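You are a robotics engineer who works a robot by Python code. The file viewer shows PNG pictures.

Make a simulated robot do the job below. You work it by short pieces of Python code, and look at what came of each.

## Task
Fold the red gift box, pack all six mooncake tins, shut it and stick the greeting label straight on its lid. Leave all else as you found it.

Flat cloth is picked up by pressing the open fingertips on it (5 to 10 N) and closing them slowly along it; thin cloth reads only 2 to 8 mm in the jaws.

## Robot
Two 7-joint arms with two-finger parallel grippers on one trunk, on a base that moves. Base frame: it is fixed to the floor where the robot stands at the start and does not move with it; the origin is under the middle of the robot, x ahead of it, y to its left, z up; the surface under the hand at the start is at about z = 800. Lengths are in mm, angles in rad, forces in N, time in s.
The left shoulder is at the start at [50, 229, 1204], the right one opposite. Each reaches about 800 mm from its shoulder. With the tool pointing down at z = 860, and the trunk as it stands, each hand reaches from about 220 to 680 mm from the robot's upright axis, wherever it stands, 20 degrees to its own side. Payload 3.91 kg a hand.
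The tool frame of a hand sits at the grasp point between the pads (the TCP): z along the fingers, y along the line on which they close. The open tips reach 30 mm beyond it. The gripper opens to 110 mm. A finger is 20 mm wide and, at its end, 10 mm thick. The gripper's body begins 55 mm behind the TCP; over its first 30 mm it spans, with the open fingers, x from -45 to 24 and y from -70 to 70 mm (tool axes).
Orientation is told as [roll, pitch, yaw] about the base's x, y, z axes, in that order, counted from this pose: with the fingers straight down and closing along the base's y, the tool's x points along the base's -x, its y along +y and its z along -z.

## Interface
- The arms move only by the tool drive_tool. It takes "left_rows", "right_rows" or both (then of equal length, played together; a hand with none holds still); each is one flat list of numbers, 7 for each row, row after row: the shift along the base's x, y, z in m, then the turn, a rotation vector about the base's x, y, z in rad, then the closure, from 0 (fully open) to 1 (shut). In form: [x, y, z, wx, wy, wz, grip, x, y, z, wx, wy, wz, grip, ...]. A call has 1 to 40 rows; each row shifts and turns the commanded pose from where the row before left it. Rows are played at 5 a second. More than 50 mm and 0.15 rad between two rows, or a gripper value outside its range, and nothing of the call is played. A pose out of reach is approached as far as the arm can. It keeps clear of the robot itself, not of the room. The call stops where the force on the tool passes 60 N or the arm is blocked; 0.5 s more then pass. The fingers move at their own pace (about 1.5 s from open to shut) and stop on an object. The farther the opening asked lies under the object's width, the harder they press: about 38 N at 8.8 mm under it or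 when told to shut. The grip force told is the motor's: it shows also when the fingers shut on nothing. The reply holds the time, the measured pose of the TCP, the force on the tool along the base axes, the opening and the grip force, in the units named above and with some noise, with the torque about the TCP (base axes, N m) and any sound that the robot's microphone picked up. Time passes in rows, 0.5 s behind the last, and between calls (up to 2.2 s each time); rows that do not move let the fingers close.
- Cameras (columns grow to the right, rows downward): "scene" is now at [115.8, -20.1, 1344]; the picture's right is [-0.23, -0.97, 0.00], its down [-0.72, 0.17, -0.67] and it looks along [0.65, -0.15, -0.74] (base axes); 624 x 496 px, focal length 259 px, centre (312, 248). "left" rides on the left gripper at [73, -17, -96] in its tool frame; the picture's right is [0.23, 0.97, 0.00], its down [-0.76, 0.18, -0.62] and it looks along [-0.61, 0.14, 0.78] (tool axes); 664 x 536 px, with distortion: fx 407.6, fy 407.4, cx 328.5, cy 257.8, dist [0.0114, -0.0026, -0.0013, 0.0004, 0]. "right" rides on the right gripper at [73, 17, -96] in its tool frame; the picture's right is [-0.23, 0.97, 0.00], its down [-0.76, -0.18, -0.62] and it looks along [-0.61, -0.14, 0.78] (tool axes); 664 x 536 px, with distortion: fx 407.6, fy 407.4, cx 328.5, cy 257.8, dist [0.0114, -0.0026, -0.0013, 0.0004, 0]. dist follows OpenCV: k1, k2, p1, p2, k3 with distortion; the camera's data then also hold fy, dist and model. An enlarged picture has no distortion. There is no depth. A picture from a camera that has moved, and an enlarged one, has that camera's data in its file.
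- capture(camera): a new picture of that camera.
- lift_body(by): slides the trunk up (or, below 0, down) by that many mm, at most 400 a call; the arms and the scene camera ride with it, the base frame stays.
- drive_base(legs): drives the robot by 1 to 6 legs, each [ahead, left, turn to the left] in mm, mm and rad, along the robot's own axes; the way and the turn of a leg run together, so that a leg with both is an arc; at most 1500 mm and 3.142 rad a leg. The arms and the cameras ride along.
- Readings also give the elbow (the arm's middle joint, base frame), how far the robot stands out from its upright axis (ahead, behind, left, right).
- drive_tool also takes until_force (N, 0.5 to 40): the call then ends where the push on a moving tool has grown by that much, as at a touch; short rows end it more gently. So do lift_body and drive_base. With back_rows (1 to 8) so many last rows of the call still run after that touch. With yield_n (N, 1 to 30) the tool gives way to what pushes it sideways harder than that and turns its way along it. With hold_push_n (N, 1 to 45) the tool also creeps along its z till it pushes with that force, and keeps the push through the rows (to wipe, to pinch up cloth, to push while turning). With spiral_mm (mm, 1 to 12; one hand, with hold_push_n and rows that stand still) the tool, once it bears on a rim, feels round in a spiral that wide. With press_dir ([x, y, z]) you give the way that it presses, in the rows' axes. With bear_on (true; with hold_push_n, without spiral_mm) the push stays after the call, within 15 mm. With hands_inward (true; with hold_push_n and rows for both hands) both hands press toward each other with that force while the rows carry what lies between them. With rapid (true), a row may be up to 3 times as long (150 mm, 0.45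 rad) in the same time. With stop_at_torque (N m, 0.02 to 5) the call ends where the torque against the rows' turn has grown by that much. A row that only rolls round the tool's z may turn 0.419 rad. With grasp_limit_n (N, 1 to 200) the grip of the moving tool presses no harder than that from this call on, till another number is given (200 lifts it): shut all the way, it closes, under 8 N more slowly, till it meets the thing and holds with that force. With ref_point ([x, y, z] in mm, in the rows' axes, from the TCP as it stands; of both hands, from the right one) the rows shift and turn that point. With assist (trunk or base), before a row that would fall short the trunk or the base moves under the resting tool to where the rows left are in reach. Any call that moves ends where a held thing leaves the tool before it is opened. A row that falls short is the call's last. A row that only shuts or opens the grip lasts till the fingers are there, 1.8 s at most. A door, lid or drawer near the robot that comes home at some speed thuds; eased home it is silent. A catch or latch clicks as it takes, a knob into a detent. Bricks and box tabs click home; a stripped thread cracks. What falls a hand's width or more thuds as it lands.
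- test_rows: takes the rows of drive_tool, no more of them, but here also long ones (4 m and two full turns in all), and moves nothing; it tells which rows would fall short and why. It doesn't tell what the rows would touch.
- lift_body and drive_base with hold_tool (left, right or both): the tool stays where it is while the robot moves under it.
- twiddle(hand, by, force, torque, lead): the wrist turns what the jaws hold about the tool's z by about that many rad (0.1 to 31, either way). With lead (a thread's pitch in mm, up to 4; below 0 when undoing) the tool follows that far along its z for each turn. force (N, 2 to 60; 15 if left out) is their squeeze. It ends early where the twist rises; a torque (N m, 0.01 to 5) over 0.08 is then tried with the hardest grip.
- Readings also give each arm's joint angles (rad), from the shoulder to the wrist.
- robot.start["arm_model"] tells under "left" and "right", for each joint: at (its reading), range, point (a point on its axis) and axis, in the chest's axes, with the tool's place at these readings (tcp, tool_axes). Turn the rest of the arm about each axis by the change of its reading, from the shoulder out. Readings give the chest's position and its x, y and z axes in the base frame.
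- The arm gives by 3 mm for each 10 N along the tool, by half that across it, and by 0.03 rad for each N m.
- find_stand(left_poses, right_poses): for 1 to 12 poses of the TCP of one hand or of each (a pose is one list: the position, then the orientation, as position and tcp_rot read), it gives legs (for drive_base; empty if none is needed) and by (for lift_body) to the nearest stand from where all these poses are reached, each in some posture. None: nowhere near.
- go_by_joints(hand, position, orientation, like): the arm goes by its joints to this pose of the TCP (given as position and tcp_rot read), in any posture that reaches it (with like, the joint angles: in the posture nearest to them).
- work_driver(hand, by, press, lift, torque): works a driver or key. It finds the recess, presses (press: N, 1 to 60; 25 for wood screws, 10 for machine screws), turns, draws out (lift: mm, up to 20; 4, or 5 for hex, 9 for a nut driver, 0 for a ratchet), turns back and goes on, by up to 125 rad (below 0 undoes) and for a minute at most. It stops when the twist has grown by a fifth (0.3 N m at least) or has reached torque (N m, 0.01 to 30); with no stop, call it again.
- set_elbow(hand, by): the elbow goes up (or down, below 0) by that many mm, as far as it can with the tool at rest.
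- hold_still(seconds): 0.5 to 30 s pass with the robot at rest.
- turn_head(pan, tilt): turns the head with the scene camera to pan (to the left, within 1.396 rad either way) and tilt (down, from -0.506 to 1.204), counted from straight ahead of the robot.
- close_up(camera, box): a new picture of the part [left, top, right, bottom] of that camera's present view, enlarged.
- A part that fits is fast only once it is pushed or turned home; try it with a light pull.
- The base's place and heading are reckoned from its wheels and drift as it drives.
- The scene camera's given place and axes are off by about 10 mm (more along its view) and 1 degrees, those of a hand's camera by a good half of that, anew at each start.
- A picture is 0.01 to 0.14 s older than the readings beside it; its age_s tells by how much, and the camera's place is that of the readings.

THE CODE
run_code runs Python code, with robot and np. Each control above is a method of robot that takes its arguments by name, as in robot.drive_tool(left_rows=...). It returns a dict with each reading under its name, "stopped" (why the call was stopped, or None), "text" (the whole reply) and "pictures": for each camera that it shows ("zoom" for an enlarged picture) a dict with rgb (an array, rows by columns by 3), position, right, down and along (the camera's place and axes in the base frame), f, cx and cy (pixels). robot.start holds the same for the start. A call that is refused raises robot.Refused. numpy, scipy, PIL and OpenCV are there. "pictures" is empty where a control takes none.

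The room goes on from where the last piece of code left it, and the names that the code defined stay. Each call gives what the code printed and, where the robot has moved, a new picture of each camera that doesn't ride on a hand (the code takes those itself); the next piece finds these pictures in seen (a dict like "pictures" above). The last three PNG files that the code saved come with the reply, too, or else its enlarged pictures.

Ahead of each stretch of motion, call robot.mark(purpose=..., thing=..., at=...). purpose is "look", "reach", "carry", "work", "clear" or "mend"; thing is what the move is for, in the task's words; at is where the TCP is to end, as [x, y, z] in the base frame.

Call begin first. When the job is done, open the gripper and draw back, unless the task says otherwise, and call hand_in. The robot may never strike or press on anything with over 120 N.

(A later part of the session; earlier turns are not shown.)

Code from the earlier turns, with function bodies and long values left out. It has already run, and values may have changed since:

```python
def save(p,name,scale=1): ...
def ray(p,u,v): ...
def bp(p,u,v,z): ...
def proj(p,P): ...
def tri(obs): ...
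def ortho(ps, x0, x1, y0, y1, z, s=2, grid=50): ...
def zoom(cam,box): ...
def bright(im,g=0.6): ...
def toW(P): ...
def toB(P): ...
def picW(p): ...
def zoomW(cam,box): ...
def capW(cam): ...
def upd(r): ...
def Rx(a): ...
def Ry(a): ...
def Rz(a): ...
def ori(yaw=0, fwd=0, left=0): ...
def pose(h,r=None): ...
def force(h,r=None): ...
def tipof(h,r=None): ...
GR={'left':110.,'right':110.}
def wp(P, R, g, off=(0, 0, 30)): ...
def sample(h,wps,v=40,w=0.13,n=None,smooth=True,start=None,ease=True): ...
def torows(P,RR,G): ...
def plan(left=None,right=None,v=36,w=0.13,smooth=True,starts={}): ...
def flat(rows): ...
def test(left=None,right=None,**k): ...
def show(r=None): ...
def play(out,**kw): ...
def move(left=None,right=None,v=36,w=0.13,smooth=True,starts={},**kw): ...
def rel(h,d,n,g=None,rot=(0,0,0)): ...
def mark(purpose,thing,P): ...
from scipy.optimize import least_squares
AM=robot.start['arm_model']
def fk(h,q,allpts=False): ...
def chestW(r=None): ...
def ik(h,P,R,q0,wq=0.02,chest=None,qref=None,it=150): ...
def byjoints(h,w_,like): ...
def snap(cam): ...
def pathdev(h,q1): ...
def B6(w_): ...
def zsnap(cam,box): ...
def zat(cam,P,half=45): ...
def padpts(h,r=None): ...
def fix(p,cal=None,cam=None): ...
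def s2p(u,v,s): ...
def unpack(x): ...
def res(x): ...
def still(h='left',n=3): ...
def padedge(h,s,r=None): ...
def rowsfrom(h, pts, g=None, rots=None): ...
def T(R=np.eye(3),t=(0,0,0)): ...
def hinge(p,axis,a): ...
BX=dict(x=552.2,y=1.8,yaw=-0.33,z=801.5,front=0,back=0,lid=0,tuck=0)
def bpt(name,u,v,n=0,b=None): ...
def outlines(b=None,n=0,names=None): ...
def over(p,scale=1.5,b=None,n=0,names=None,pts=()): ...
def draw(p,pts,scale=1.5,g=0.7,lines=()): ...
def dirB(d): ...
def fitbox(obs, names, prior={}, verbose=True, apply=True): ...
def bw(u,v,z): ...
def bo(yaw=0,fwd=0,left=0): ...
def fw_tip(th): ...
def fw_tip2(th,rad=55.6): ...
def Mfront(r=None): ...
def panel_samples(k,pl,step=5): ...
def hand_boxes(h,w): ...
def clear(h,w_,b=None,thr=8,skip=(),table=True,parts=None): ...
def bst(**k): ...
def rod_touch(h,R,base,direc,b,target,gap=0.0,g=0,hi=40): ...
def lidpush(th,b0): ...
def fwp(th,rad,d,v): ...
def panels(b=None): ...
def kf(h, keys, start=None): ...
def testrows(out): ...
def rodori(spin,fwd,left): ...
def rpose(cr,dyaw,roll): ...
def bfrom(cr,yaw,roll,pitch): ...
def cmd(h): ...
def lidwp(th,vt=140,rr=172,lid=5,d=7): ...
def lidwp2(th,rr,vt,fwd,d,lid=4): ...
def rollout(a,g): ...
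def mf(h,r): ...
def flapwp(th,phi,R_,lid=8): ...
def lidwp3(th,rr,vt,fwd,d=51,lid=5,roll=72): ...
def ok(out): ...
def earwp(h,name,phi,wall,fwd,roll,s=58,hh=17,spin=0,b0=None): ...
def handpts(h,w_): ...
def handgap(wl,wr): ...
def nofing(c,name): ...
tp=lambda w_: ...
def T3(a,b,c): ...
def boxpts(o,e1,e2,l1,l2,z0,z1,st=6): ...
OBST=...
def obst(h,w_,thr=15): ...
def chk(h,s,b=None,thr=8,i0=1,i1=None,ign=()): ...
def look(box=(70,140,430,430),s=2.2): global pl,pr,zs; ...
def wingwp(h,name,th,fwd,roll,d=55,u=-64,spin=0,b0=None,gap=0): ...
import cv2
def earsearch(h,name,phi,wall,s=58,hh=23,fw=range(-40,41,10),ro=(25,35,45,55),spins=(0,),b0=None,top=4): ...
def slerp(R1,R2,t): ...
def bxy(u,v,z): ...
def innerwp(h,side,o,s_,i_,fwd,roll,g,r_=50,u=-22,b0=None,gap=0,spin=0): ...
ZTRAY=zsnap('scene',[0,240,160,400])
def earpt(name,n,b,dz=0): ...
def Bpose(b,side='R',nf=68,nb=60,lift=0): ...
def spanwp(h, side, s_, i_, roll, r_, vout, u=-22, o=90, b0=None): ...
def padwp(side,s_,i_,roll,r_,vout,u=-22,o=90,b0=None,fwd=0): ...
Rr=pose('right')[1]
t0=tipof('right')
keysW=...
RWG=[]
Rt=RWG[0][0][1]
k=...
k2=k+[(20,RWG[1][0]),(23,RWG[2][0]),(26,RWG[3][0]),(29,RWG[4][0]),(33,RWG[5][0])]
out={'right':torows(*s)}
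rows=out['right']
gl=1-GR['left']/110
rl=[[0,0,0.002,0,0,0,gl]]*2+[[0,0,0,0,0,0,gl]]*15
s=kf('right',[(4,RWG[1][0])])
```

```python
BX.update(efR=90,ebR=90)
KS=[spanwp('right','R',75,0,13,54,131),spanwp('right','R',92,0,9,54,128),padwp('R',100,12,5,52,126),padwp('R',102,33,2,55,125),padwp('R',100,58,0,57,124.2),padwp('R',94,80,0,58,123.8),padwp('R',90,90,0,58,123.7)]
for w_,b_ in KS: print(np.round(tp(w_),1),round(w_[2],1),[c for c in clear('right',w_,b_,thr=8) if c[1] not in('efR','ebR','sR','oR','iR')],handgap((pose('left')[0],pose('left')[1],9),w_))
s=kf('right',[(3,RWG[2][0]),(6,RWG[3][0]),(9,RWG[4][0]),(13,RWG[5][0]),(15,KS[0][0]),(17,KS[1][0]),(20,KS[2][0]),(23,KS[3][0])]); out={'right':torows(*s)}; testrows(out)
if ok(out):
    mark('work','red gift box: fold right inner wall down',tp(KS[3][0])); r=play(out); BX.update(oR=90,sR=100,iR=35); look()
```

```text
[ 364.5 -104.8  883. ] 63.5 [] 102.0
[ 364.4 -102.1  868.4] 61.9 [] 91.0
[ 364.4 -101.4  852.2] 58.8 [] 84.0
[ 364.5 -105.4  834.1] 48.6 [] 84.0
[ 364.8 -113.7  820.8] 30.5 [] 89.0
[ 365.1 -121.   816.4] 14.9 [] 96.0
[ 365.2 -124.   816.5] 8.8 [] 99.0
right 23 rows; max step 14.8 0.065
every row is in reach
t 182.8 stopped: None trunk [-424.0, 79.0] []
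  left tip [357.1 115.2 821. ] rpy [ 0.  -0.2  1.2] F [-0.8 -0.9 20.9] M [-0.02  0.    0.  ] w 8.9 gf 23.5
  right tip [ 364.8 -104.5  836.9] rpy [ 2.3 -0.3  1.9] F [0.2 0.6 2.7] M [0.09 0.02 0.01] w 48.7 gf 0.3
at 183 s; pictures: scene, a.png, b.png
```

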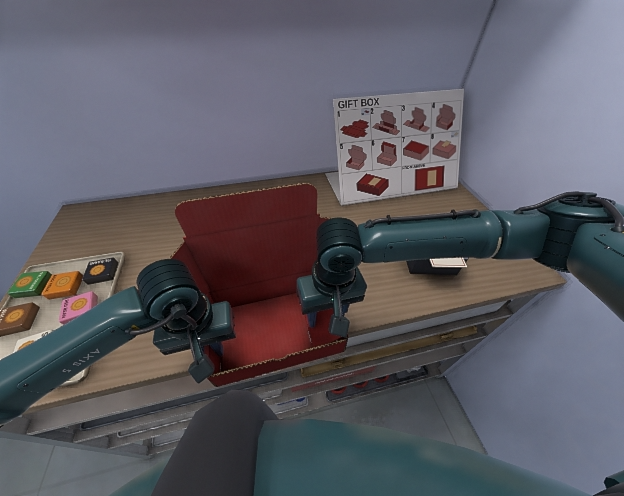

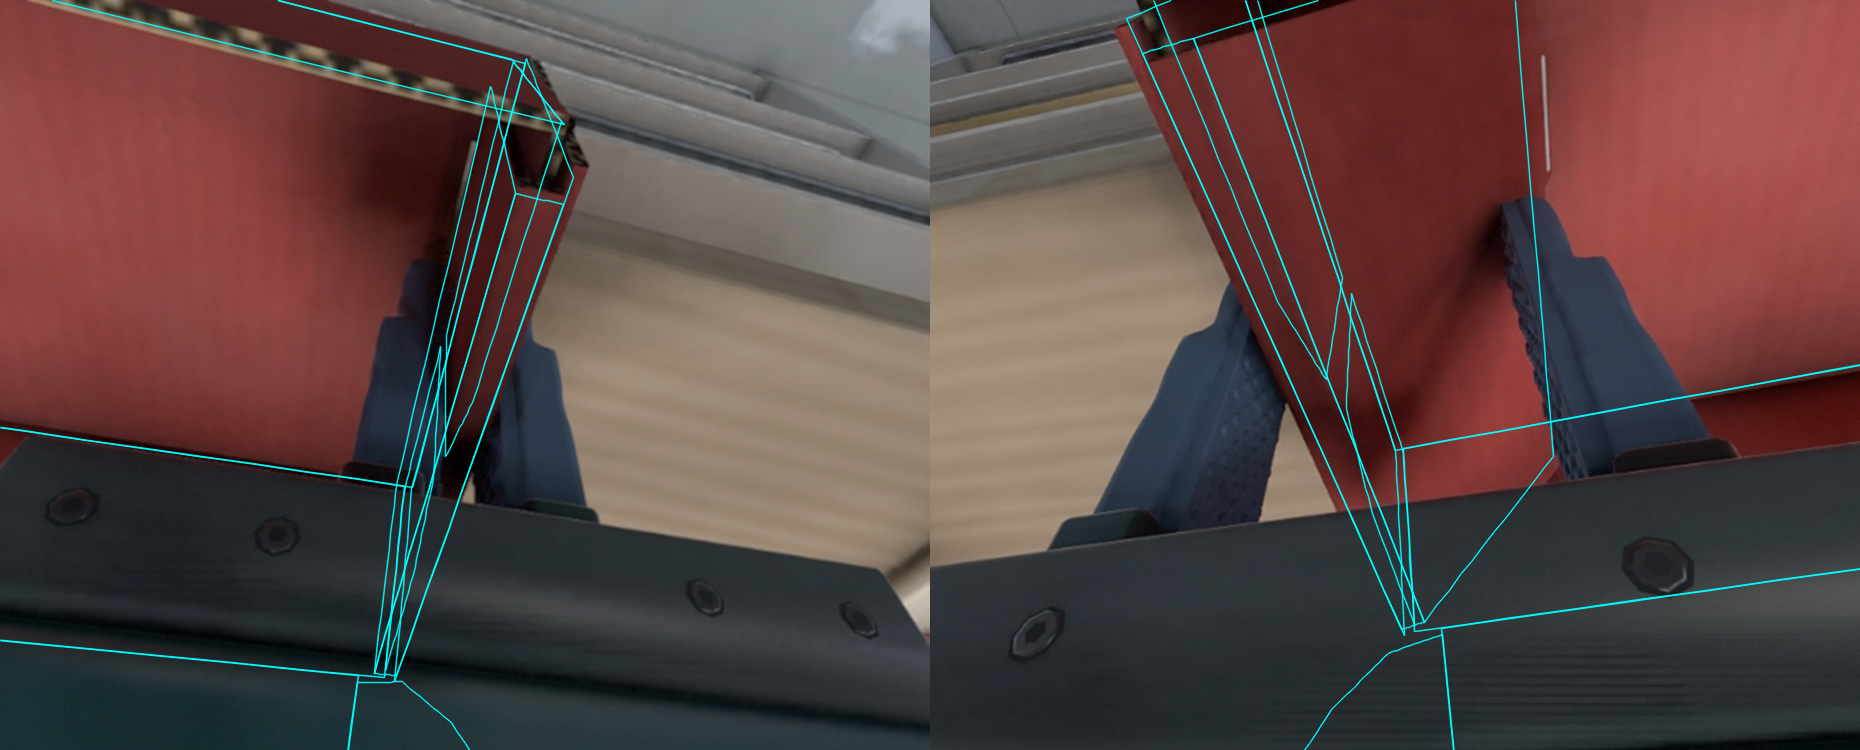

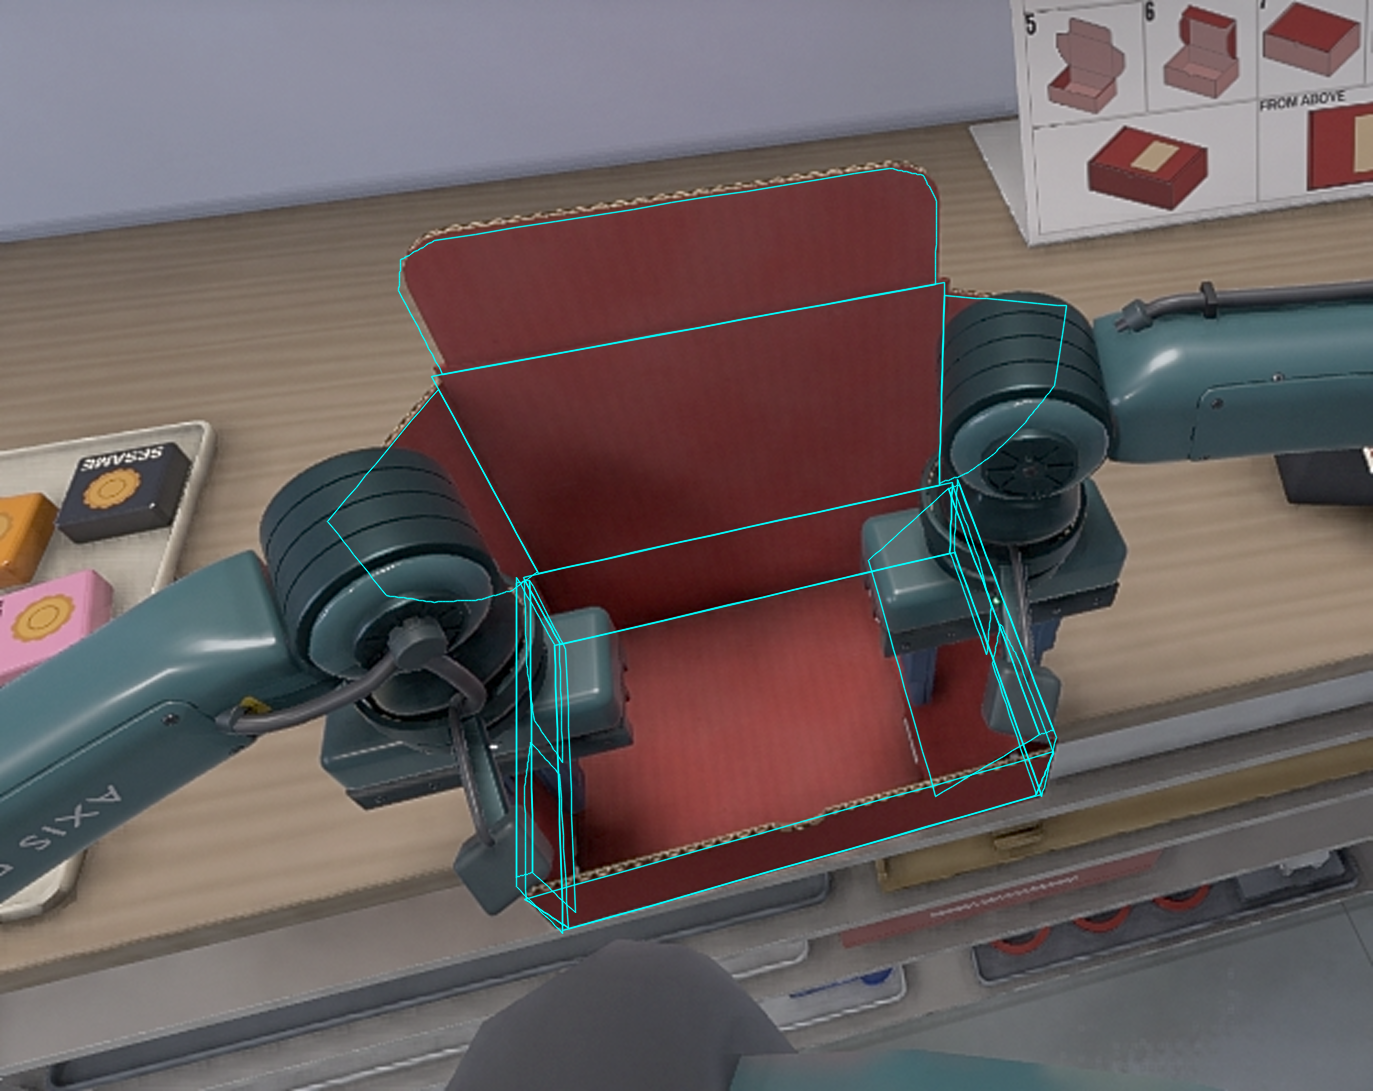

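```python
wfin=(KS[6][0][0],KS[6][0][1],4.0); wdn=(KS[6][0][0]-np.array([0,0,7]),KS[6][0][1],4.0)
s=kf('right',[(3,KS[4][0]),(6,KS[5][0]),(8,KS[6][0]),(9,wfin),(13,wdn),(15,wdn)]); out={'right':torows(*s)}
mark('work','red gift box: press right inner wall home',tp(KS[6][0])); r=play(out); BX.update(sR=90,iR=90); look()
```

```text
t 185.8 stopped: None trunk [-424.0, 79.0] ['left_mean force: [1.67, -1.8, 19.4]', 'right_mean force: [-3.15, 3.08, 33.22]']
  left tip [357.  115.4 821. ] rpy [ 0.  -0.3  1.4] F [ 2.2 -0.7 19.6] M [-0.01  0.2   0.  ] w 8.9 gf 23.8
  right tip [ 365.9 -121.4  822.6] rpy [ 1.1 -0.2  1.8] F [-4.4  2.7 33.2] M [ 0.38  0.32 -0.13] w 15.8 gf 24.1
at 186 s; pictures: scene, a.png, b.png
```

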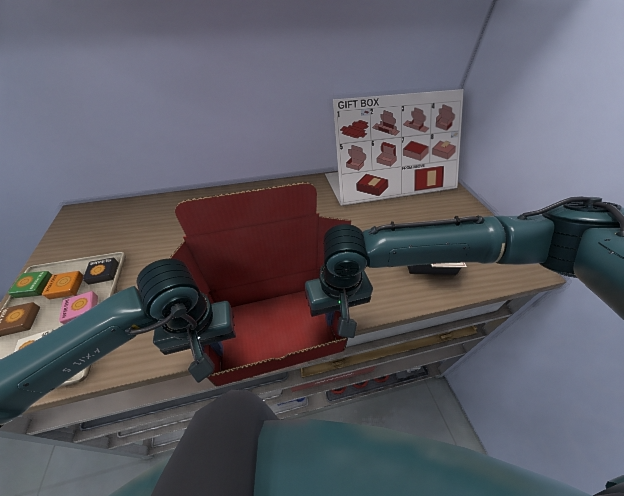

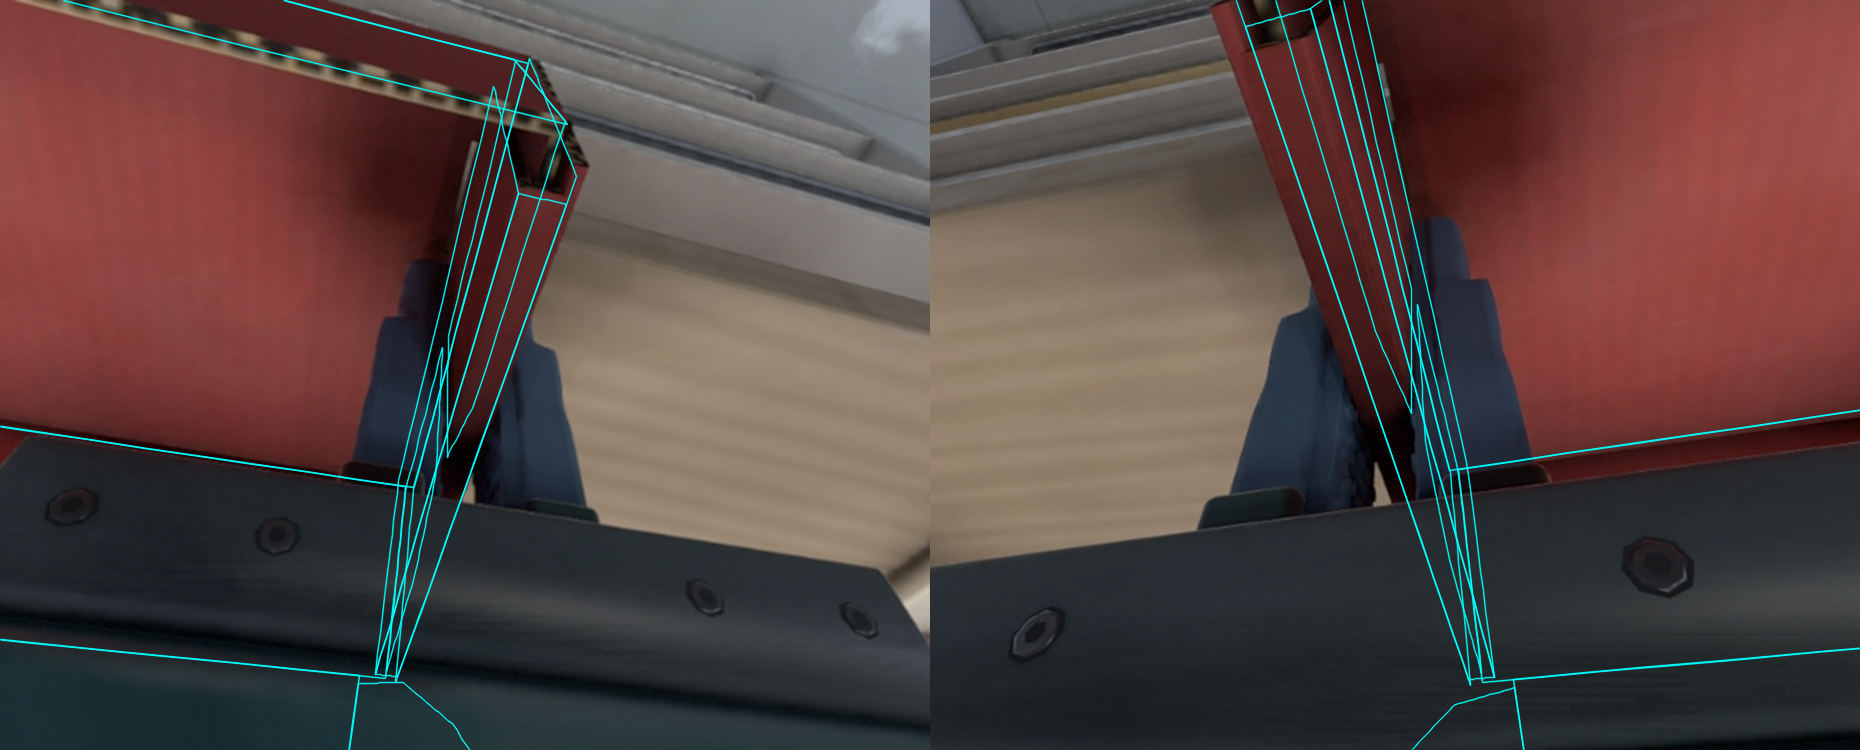

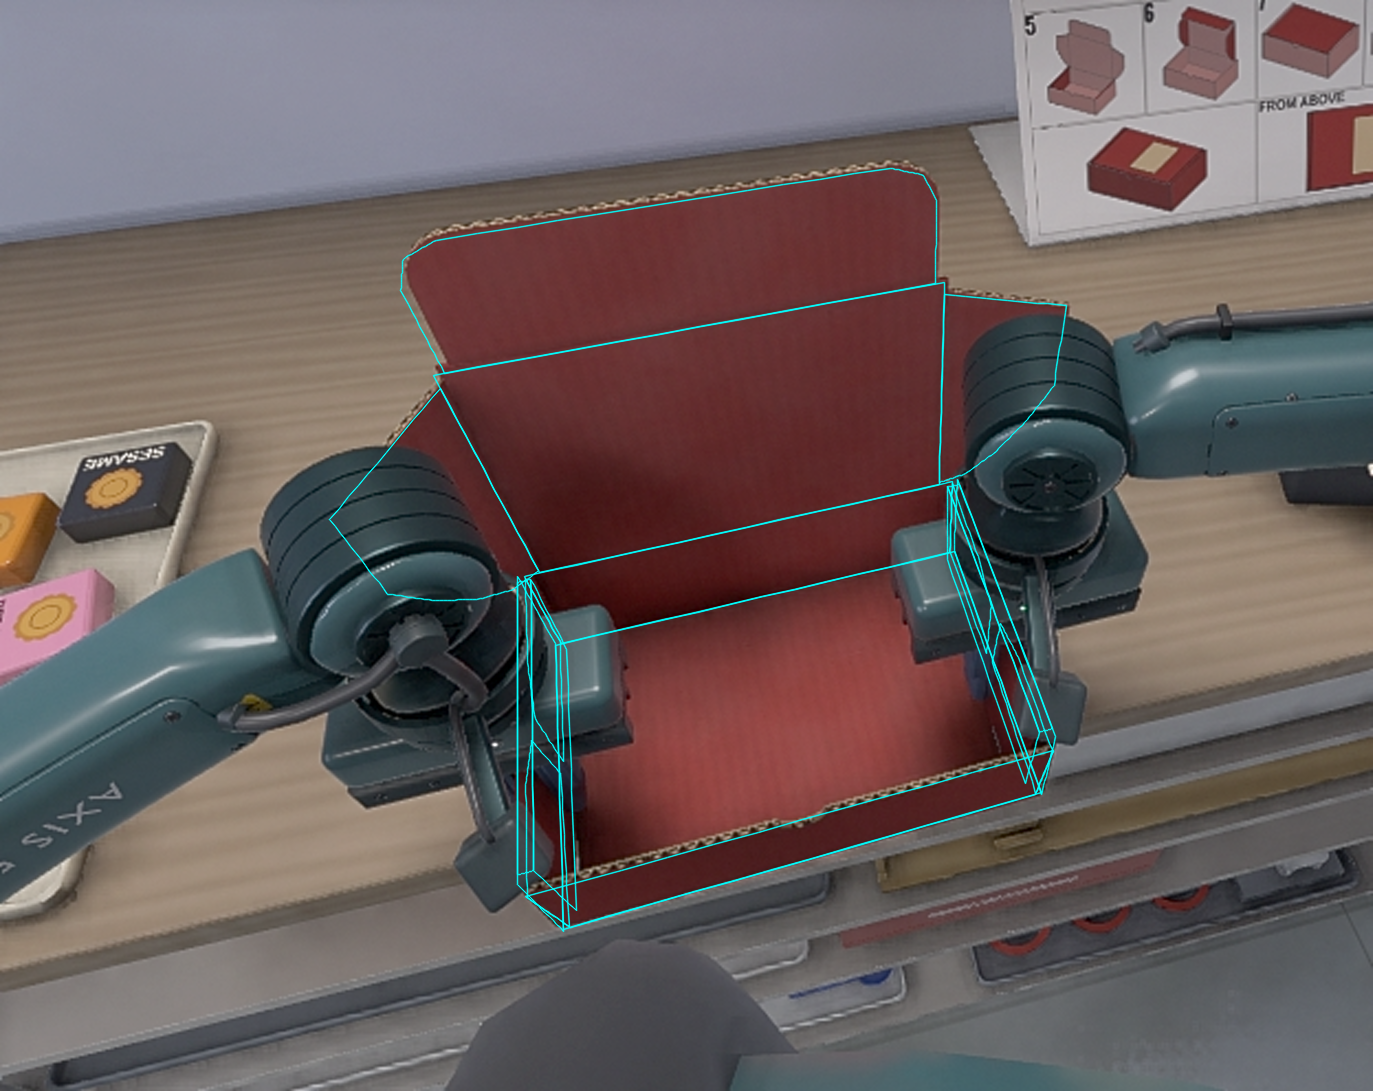

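```python
rows=[[0,0,0.004,0,0,0,1.0]]*3+[[0,0,0,0,0,0,1.0]]*3
mark('work','red gift box: press right inner wall out',tipof('right')); r=play({'right':rows},grasp_limit_n=200); look()
```

```text
t 187.6 stopped: None trunk [-424.0, 79.0] ['left_mean force: [-1.09, 0.34, 19.28]', 'right_mean force: [2.09, 2.03, -0.05]']
  left tip [357.  115.4 820.9] rpy [ 0.2 -0.3  1.2] F [-0.5 -0.3 18.9] M [-0.08  0.06  0.06] w 8.9 gf 23.9
  right tip [ 365.8 -124.   821. ] rpy [-0.1 -0.4  1.7] F [ 1.8  2.7 -0.6] M [ 0.14 -0.24 -0.08] w 8.8 gf 38.1
at 188 s; pictures: scene, a.png, b.png
```

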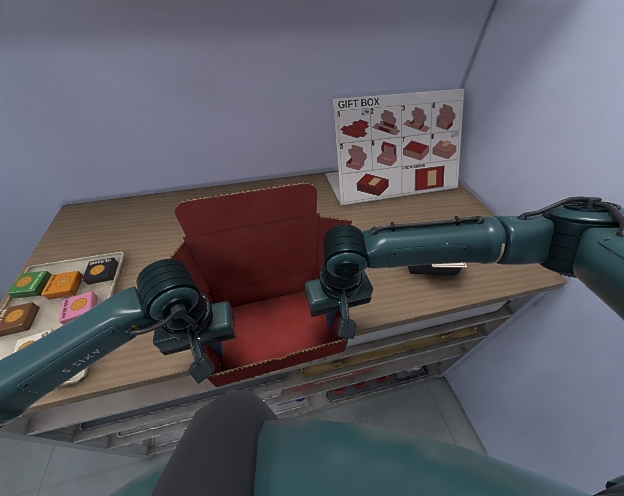

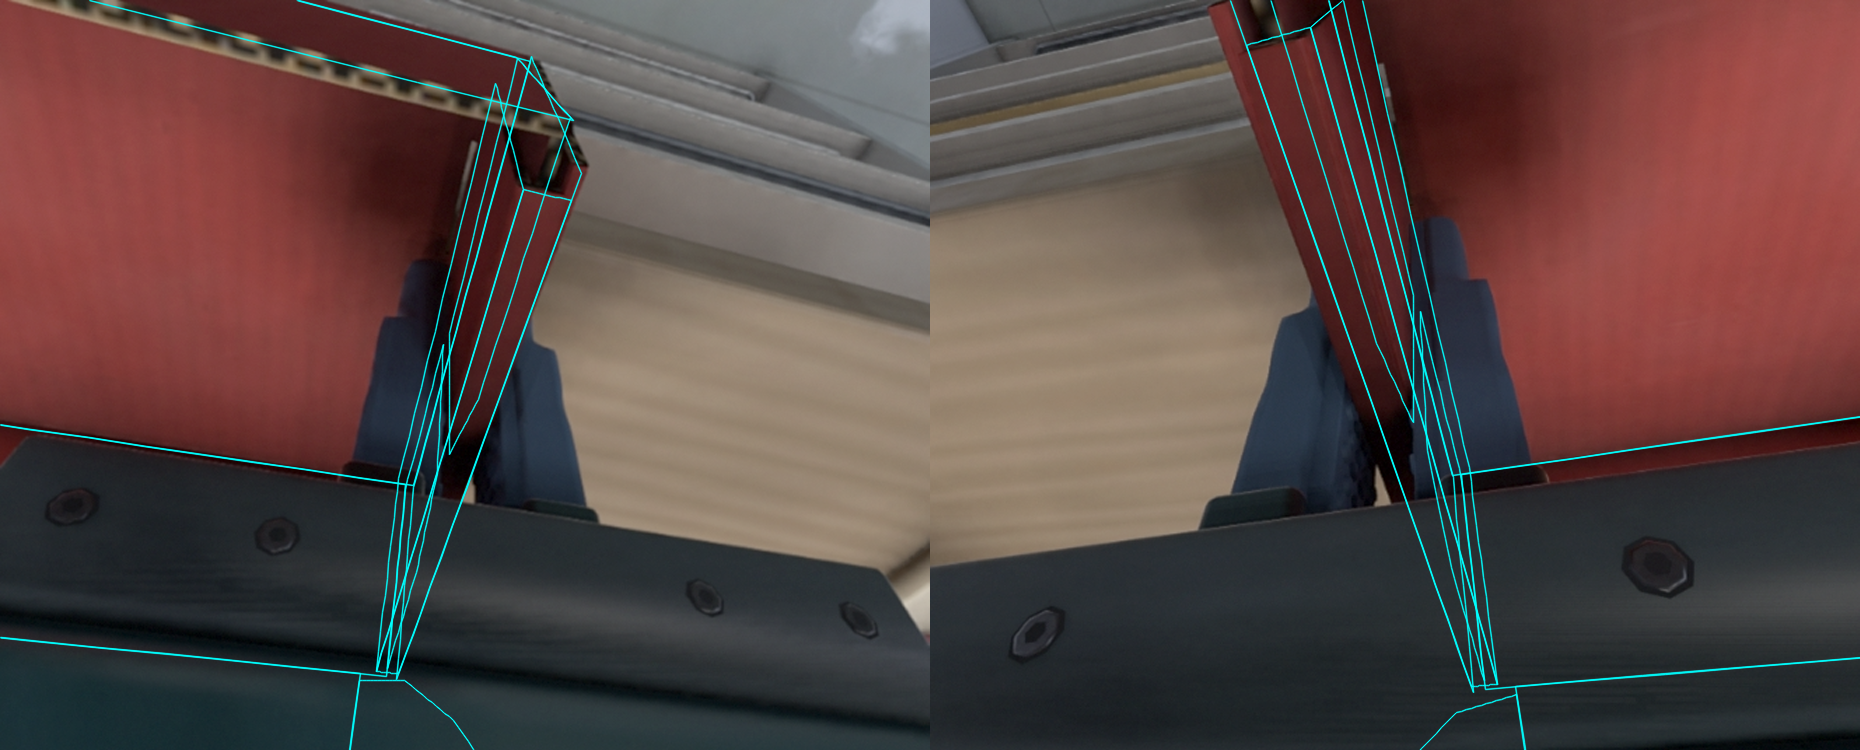

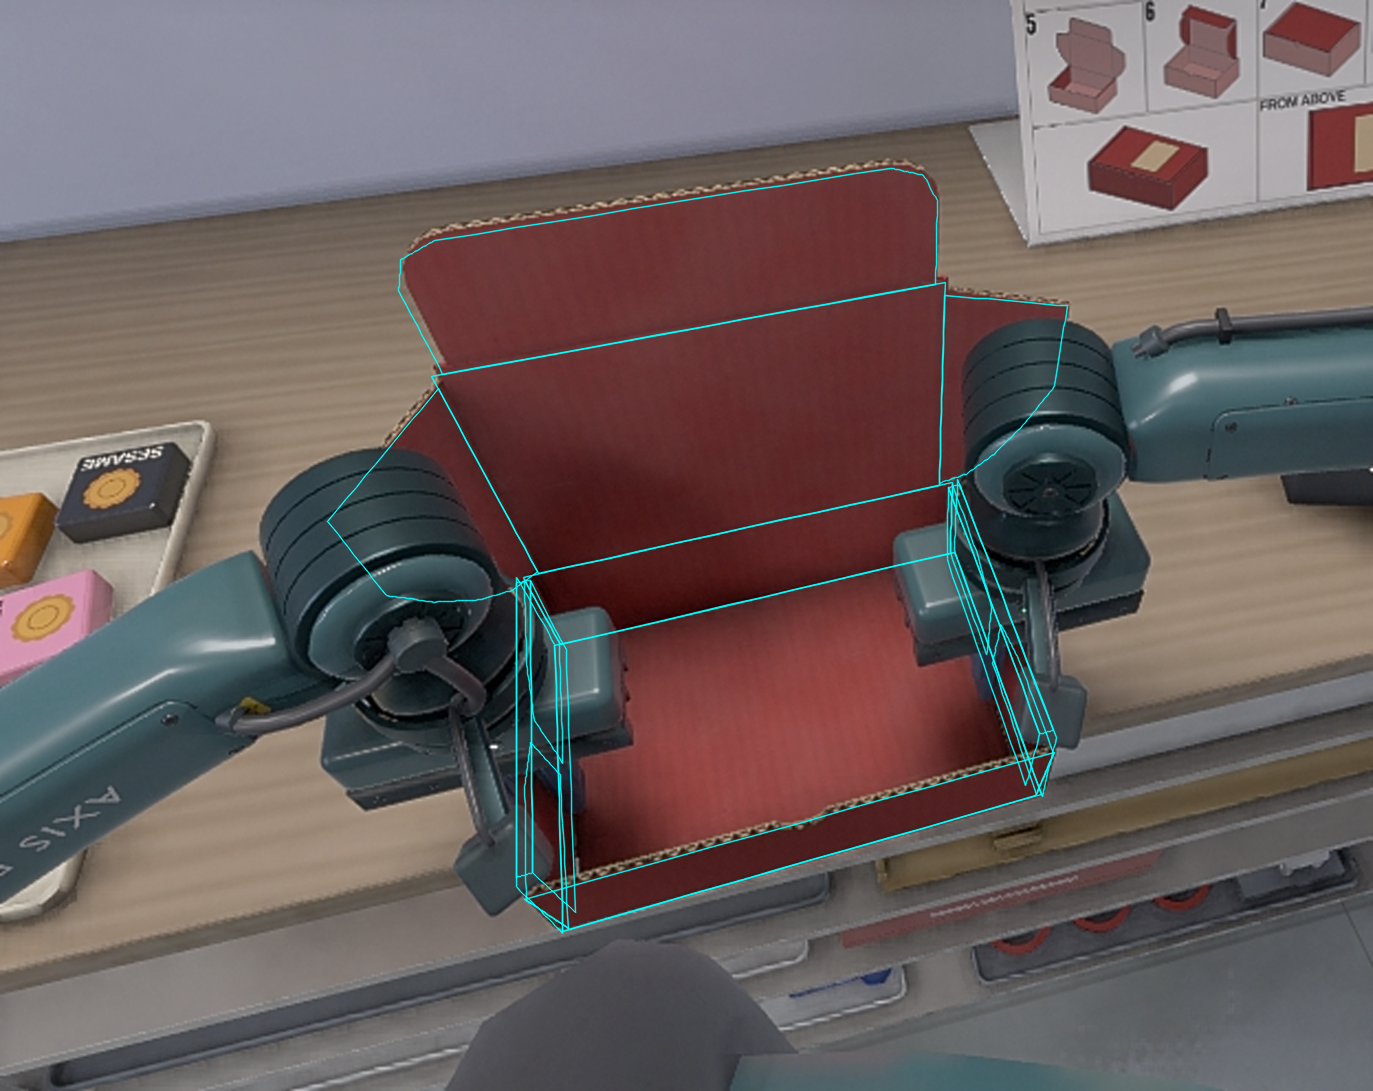

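```python
gq=1-5.0/110
rows=[[0,0,-0.003,0,0,0,gq]]*4+[[0,0,0,0,0,0,gq]]*2
mark('work','red gift box: press right inner wall down',tipof('right')-np.array([0,0,3])); r=play({'right':rows})
z1=zsnap('right',[230,0,390,170]); z2=zsnap('scene',[305,305,365,365])
save(np.hstack([cv2.resize(bright(z1['rgb'],0.5),(985,795),interpolation=cv2.INTER_CUBIC),cv2.resize(bright(z2['rgb'],0.5),(1000,795),interpolation=cv2.INTER_CUBIC)]),'a.png')
```

```text
t 188.9 stopped: None trunk [-424.0, 79.0] ['left_mean force: [0.86, -0.79, 20.21]', 'right_mean force: [-2.8, -0.64, 23.96]']
  left tip [357.  115.3 820.9] rpy [ 0.  -0.3  1.4] F [ 1.1 -0.4 19. ] M [-0.03  0.12  0.03] w 8.9 gf 23.5
  right tip [ 366.1 -124.3  818.6] rpy [-0.2 -0.4  1.9] F [-2.9 -1.1 23.5] M [ 0.01 -0.05 -0.21] w 9.7 gf 17.7
at 189 s; pictures: scene, a.png
```

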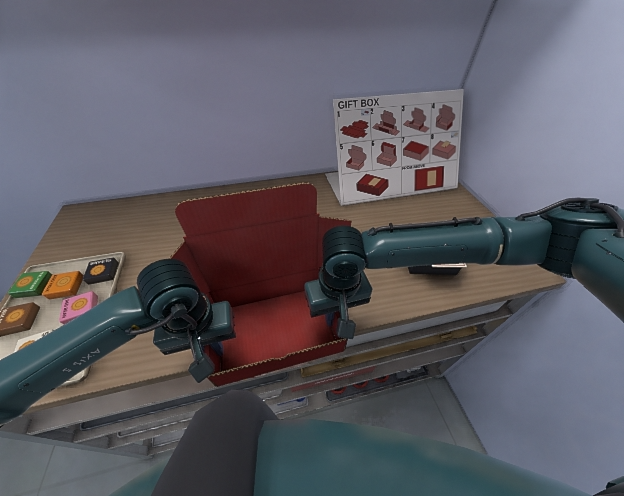

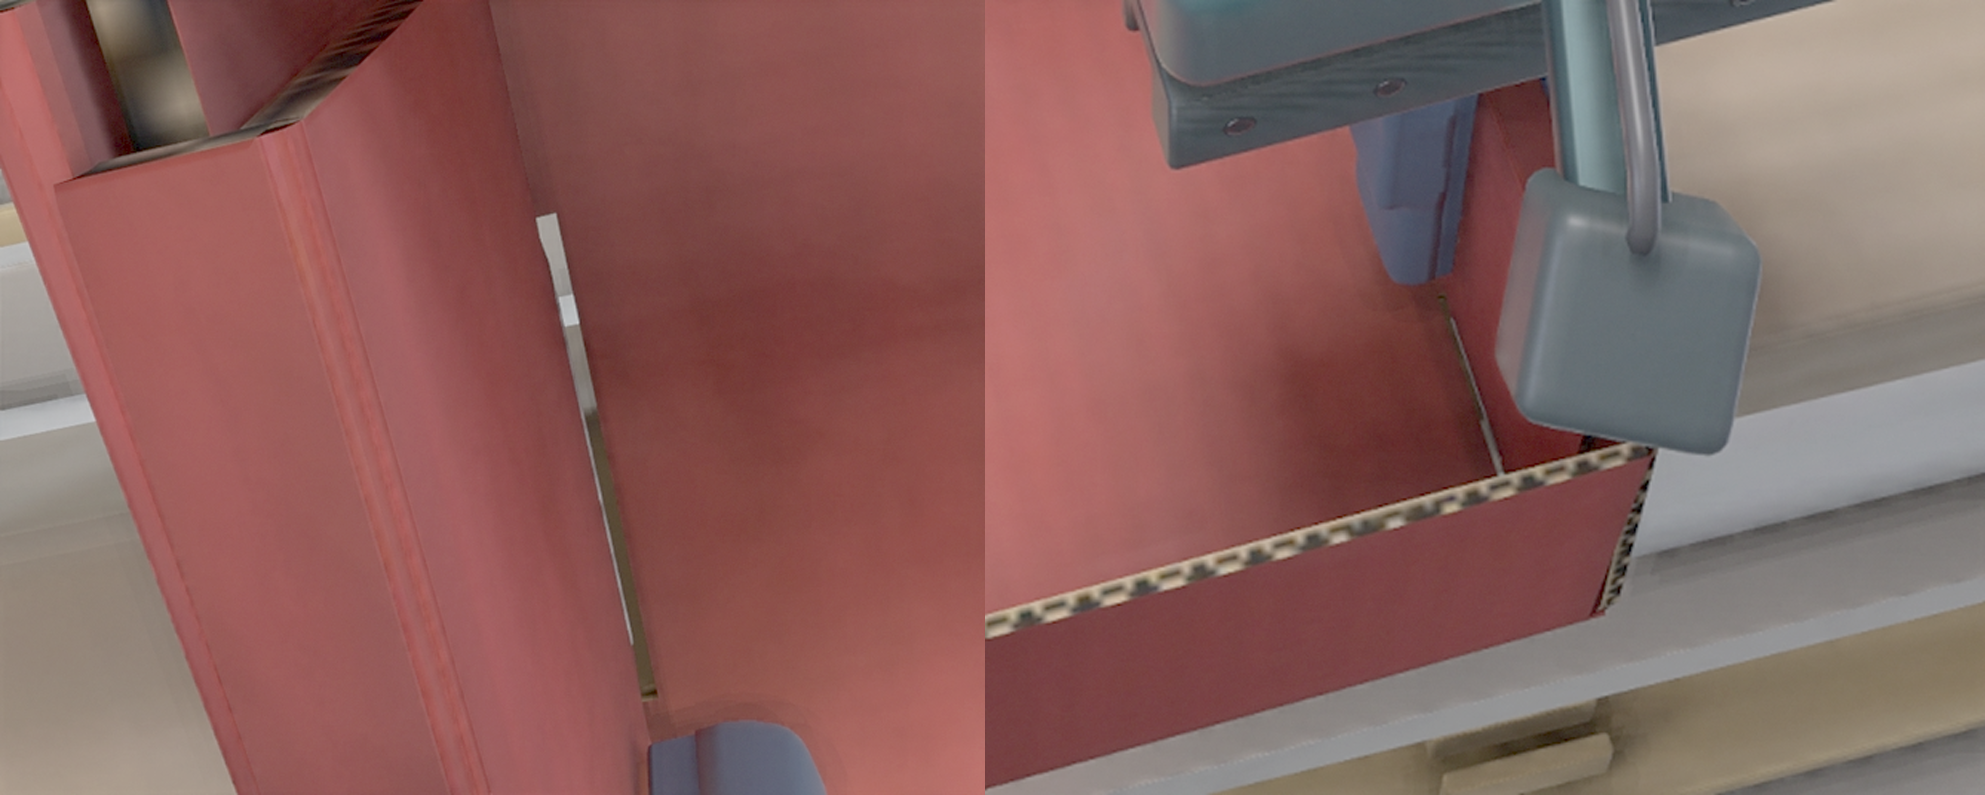

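```python
gq=1-2.0/110
rows=[[0,0,-0.002,0,0,0,gq]]*3+[[0,0,0,0,0,0,gq]]*2
r=play({'right':rows})
z1=zsnap('right',[230,0,390,170]); z2=zsnap('scene',[305,305,365,365])
save(np.hstack([cv2.resize(bright(z1['rgb'],0.5),(985,795),interpolation=cv2.INTER_CUBIC),cv2.resize(bright(z2['rgb'],0.5),(1000,795),interpolation=cv2.INTER_CUBIC)]),'a.png')
```

```text
t 190.0 stopped: None trunk [-424.0, 79.0] ['left_mean force: [1.86, -1.36, 18.71]', 'right_mean force: [-3.35, -2.72, 36.81]']
  left tip [357.  115.4 820.9] rpy [ 0.  -0.3  1.4] F [ 0.6 -0.9 18.3] M [ 0.03 -0.09  0.06] w 8.9 gf 23.7
  right tip [ 366.1 -124.2  818.1] rpy [-0.2 -0.3  1.8] F [-2.6 -3.1 37. ] M [-0.13  0.26 -0.08] w 9.1 gf 37.9
at 190 s; pictures: scene, a.png
```

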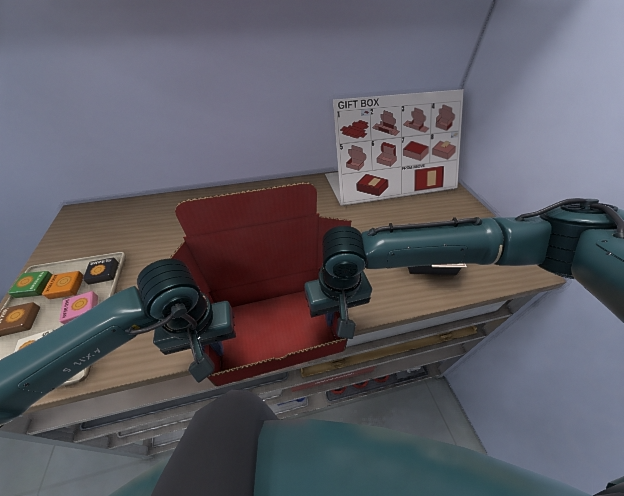

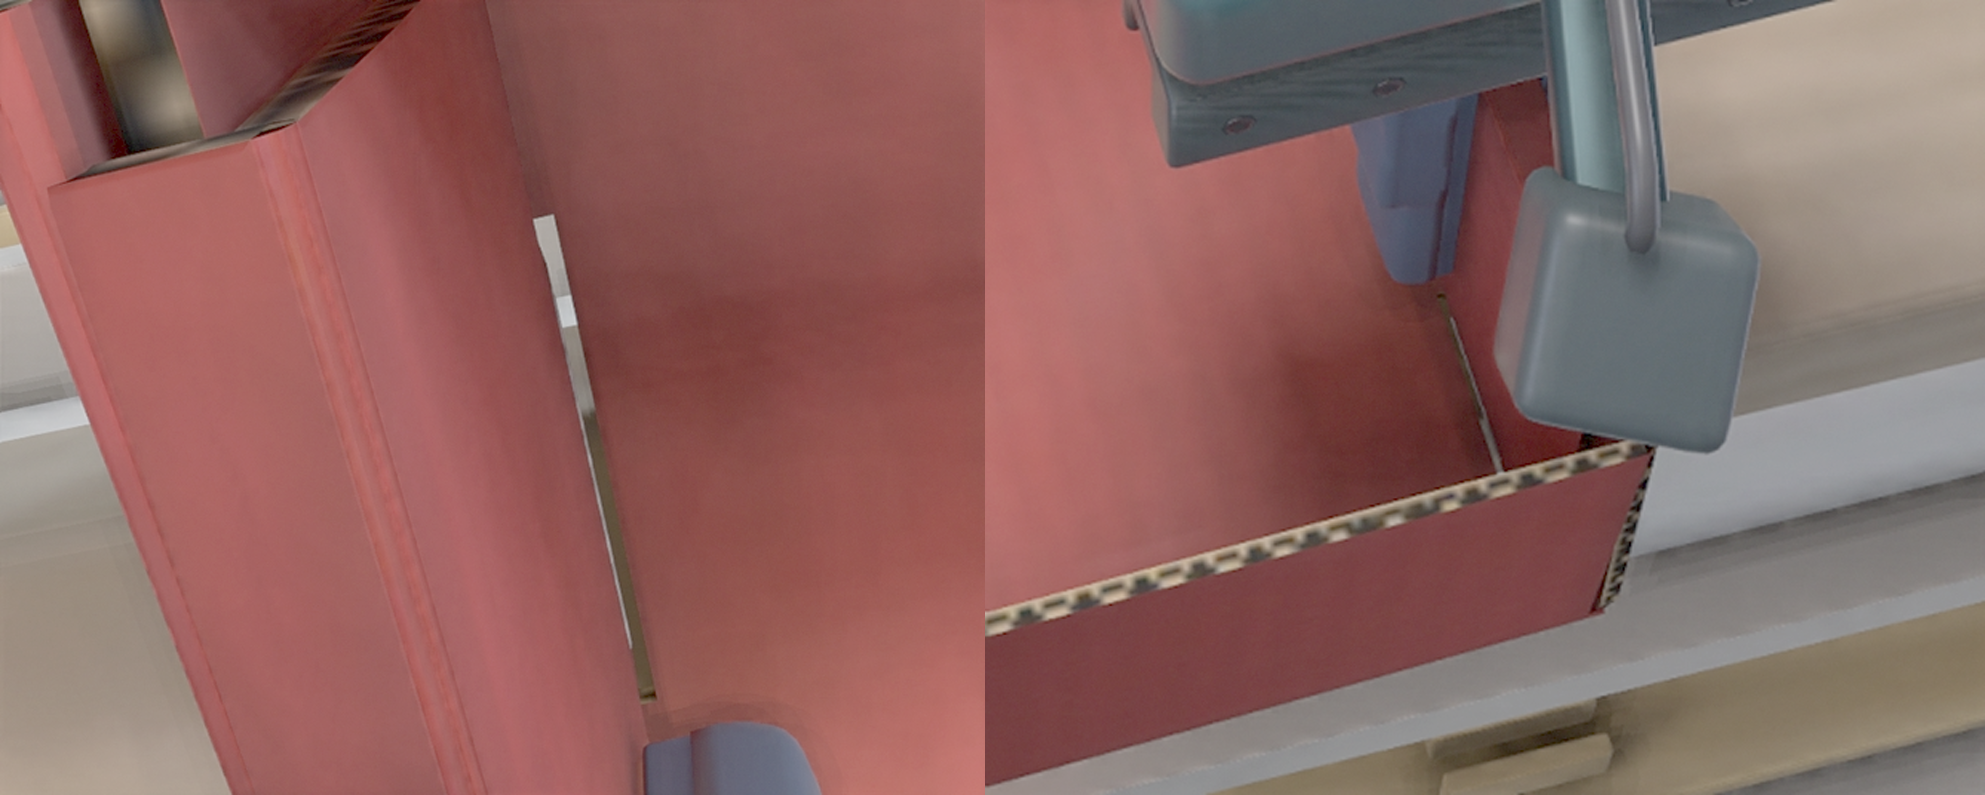

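```python
ZT=fix(ZTRAY)
import scipy.ndimage as ndi
im=ortho(ZT,(380,700),(350,640),833,3.0) if False else None
```

```text
(ps, x0, x1, y0, y1, z, s=2, grid=50)
at 190 s; pictures: none, as the robot has not moved
```

```python
TP={'lotus':[((1,1,1),(105,610)),((1,-1,1),(322,553)),((-1,-1,1),(275,718)),((-1,1,1),(52,787)),((-1,1,0),(110,812)),((-1,-1,0),(330,740)),((1,-1,0),(367,580))],
'redbean':[((1,1,1),(393,365)),((1,-1,1),(570,314)),((-1,-1,1),(553,444)),((-1,1,1),(359,505)),((-1,1,0),(408,533)),((-1,-1,0),(597,469)),((1,-1,0),(606,345))],
'yolk':[((1,1,1),(322,210)),((1,-1,1),(483,188)),((-1,-1,1),(430,308)),((-1,1,1),(255,338)),((-1,1,0),(298,368)),((-1,-1,0),(470,342)),((1,-1,0),(516,215))],
'sesame':[((1,1,1),(551,131)),((1,-1,1),(703,105)),((-1,-1,1),(672,209)),((-1,1,1),(507,241)),((-1,1,0),(543,276)),((-1,-1,0),(701,245)),((1,-1,0),(734,138))],
'tea':[((1,1,1),(137,203)),((1,-1,1),(295,189)),((-1,-1,1),(210,310)),((-1,1,1),(41,327)),((-1,1,0),(85,359)),((-1,-1,0),(251,343))],
'walnut':[((1,-1,1),(200,383)),((-1,-1,1),(133,525)),((-1,-1,0),(183,556)),((1,-1,0),(246,411))]}
init={'lotus':(440,480,10),'redbean':(520,420,10),'yolk':(600,480,0),'sesame':(630,405,0),'tea':(620,560,-5),'walnut':(525,545,5)}
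names=list(TP)
def tc(t,a,b,h,z0,c): return np.array([t[0],t[1],z0])+Rz(t[2])@np.array([c[0]*a/2,c[1]*b/2,c[2]*h])
def rs(x,z0=803):
    o=[]
    for i,n in enumerate(names):
        for c,px in TP[n]: o+=list(proj(ZT,tc(x[3+3*i:6+3*i],x[0],x[1],x[2],z0,c))-s2p(*px,2))
    return np.array(o)
so=least_squares(rs,[65,65,30]+[v for n in names for v in init[n]]); x=so.x
print(np.round(x[:3],1),np.round(np.sqrt((so.fun**2).mean()),2))
TINS={n:x[3+3*i:6+3*i].copy() for i,n in enumerate(names)}; print({n:np.round(t,1).tolist() for n,t in TINS.items()})
def tinlines(t,a=x[0],b=x[1],h=x[2],z0=803):
    L_=[[tc(t,a,b,h,z0,(i,j,k)) for i,j in((1,1),(1,-1),(-1,-1),(-1,1),(1,1))] for k in(0,1)]
    return L_+[[tc(t,a,b,h,z0,(i,j,0)),tc(t,a,b,h,z0,(i,j,1))] for i,j in((1,1),(1,-1),(-1,-1),(-1,1))]
save(draw(ZT,[],2,0.9,[l for n in names for l in tinlines(TINS[n])]),'a.png')
save(ortho(ZT,340,720,330,660,803+x[2],3),'b.png')
```

```text
[56.5 55.7 21.1] 1.02
{'lotus': [447.8, 456.6, 9.0], 'redbean': [528.3, 405.1, 10.8], 'yolk': [604.6, 462.4, -0.1], 'sesame': [629.9, 389.8, 1.8], 'tea': [624.2, 536.5, -6.3], 'walnut': [530.4, 526.8, 3.9]}
at 190 s; pictures: a.png, b.png
```

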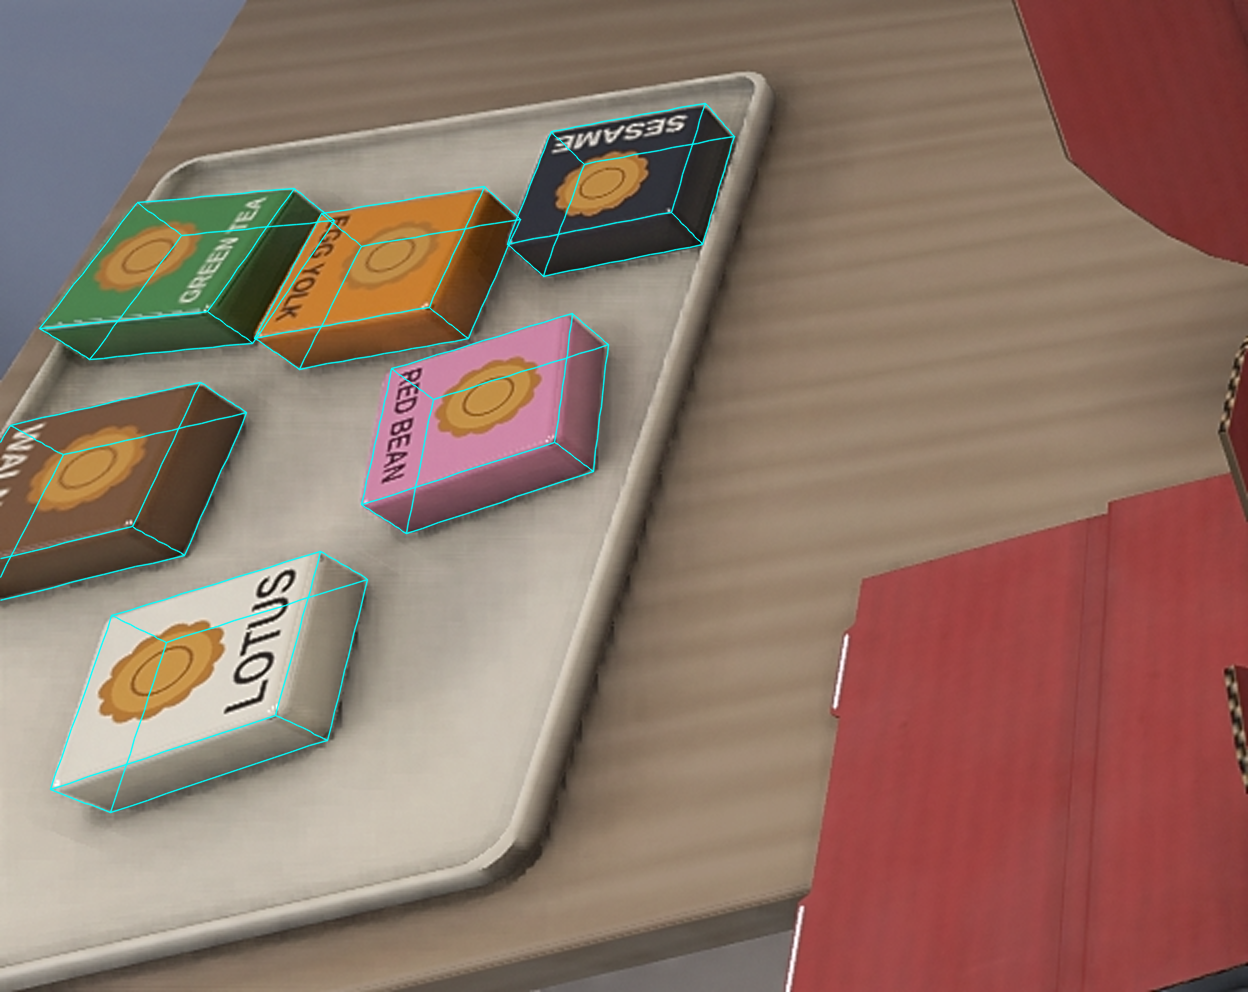

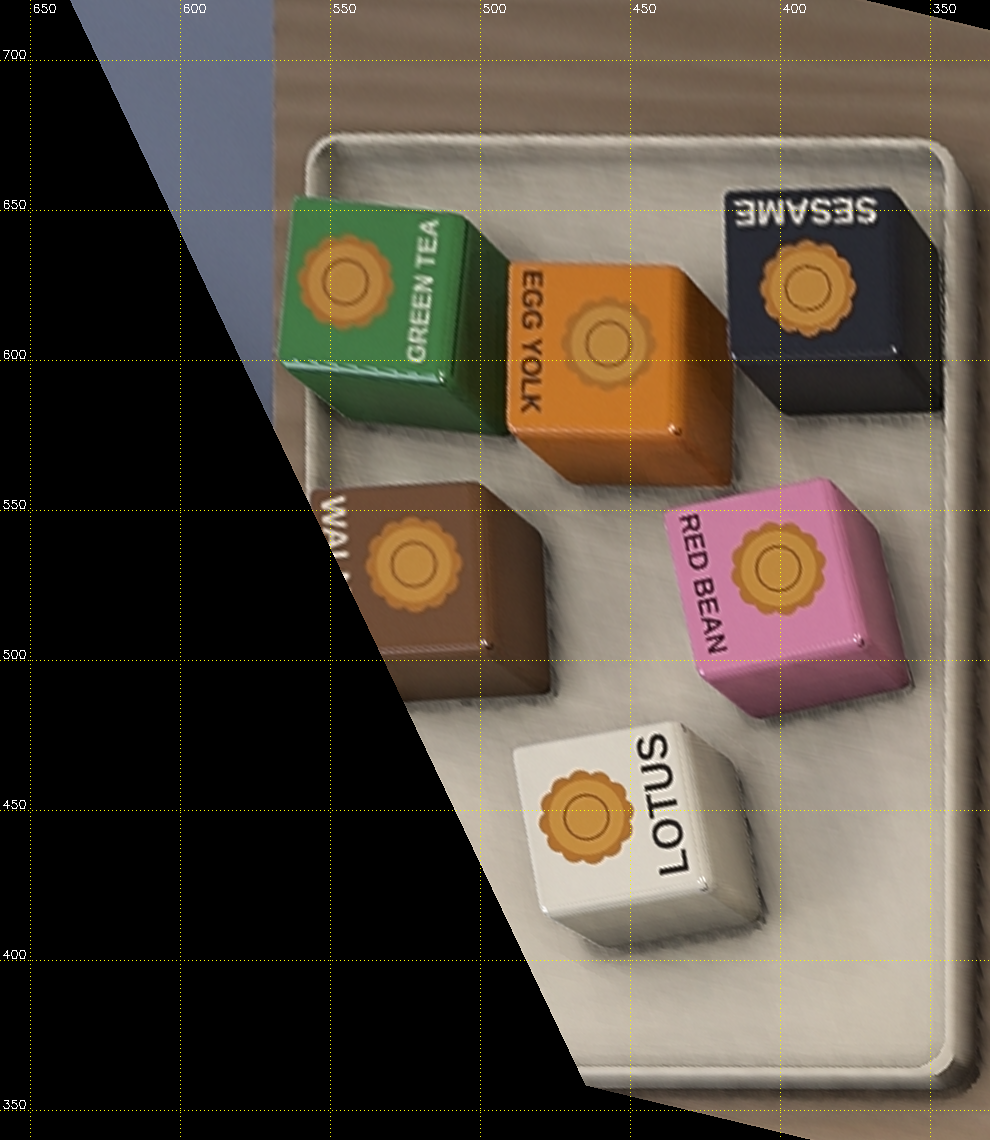

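```python
c0=np.array([383.3,-3.7,0]); y0=1.8; c1=np.array([440,110,0]); y1=0.0
st={}; ks={}
for h,un in(('left',7.7),('right',15.0)):
    P,R_=pose(h); st[h]=(P-np.array([0,0,un]),R_)
    def at(t,dz,P=P,R_=R_,h=h):
        Rr_=Rz((y1-y0)*t); return (c0+(c1-c0)*t+Rr_@(P-c0)+np.array([0,0,dz]),Rr_@R_,GR[h])
    ks[h]=[(2,at(0,1)),(4,at(0.08,9)),(7,at(0.55,11)),(10,at(0.97,7)),(12,at(1,-2))]
out={h:torows(*kf(h,ks[h],start=st[h])) for h in ks}; testrows(out)
if ok(out):
    mark('carry','red gift box',tp(ks['left'][-1][1])); r=play(out); BX.update(x=440,y=110,yaw=0,front=89,back=89.5); look(box=(40,120,400,410))
```

```text
left 12 rows; max step 23.3 0.005
right 12 rows; max step 22.7 0.005
every row is in reach
t 192.7 stopped: None trunk [-424.0, 79.0] []
  left tip [417.9 229.7 819. ] rpy [ 0.  -0.4 -0.5] F [-1.8 -4.2  3.2] M [-0.26 -0.2   0.  ] w 8.9 gf 23.4
  right tip [420.8 -10.7 818.4] rpy [-0.  -0.3 -0. ] F [-1.2  2.1  6.2] M [-0.02 -0.4  -0.26] w 9.1 gf 37.8
at 193 s; pictures: scene, a.png, b.png
```

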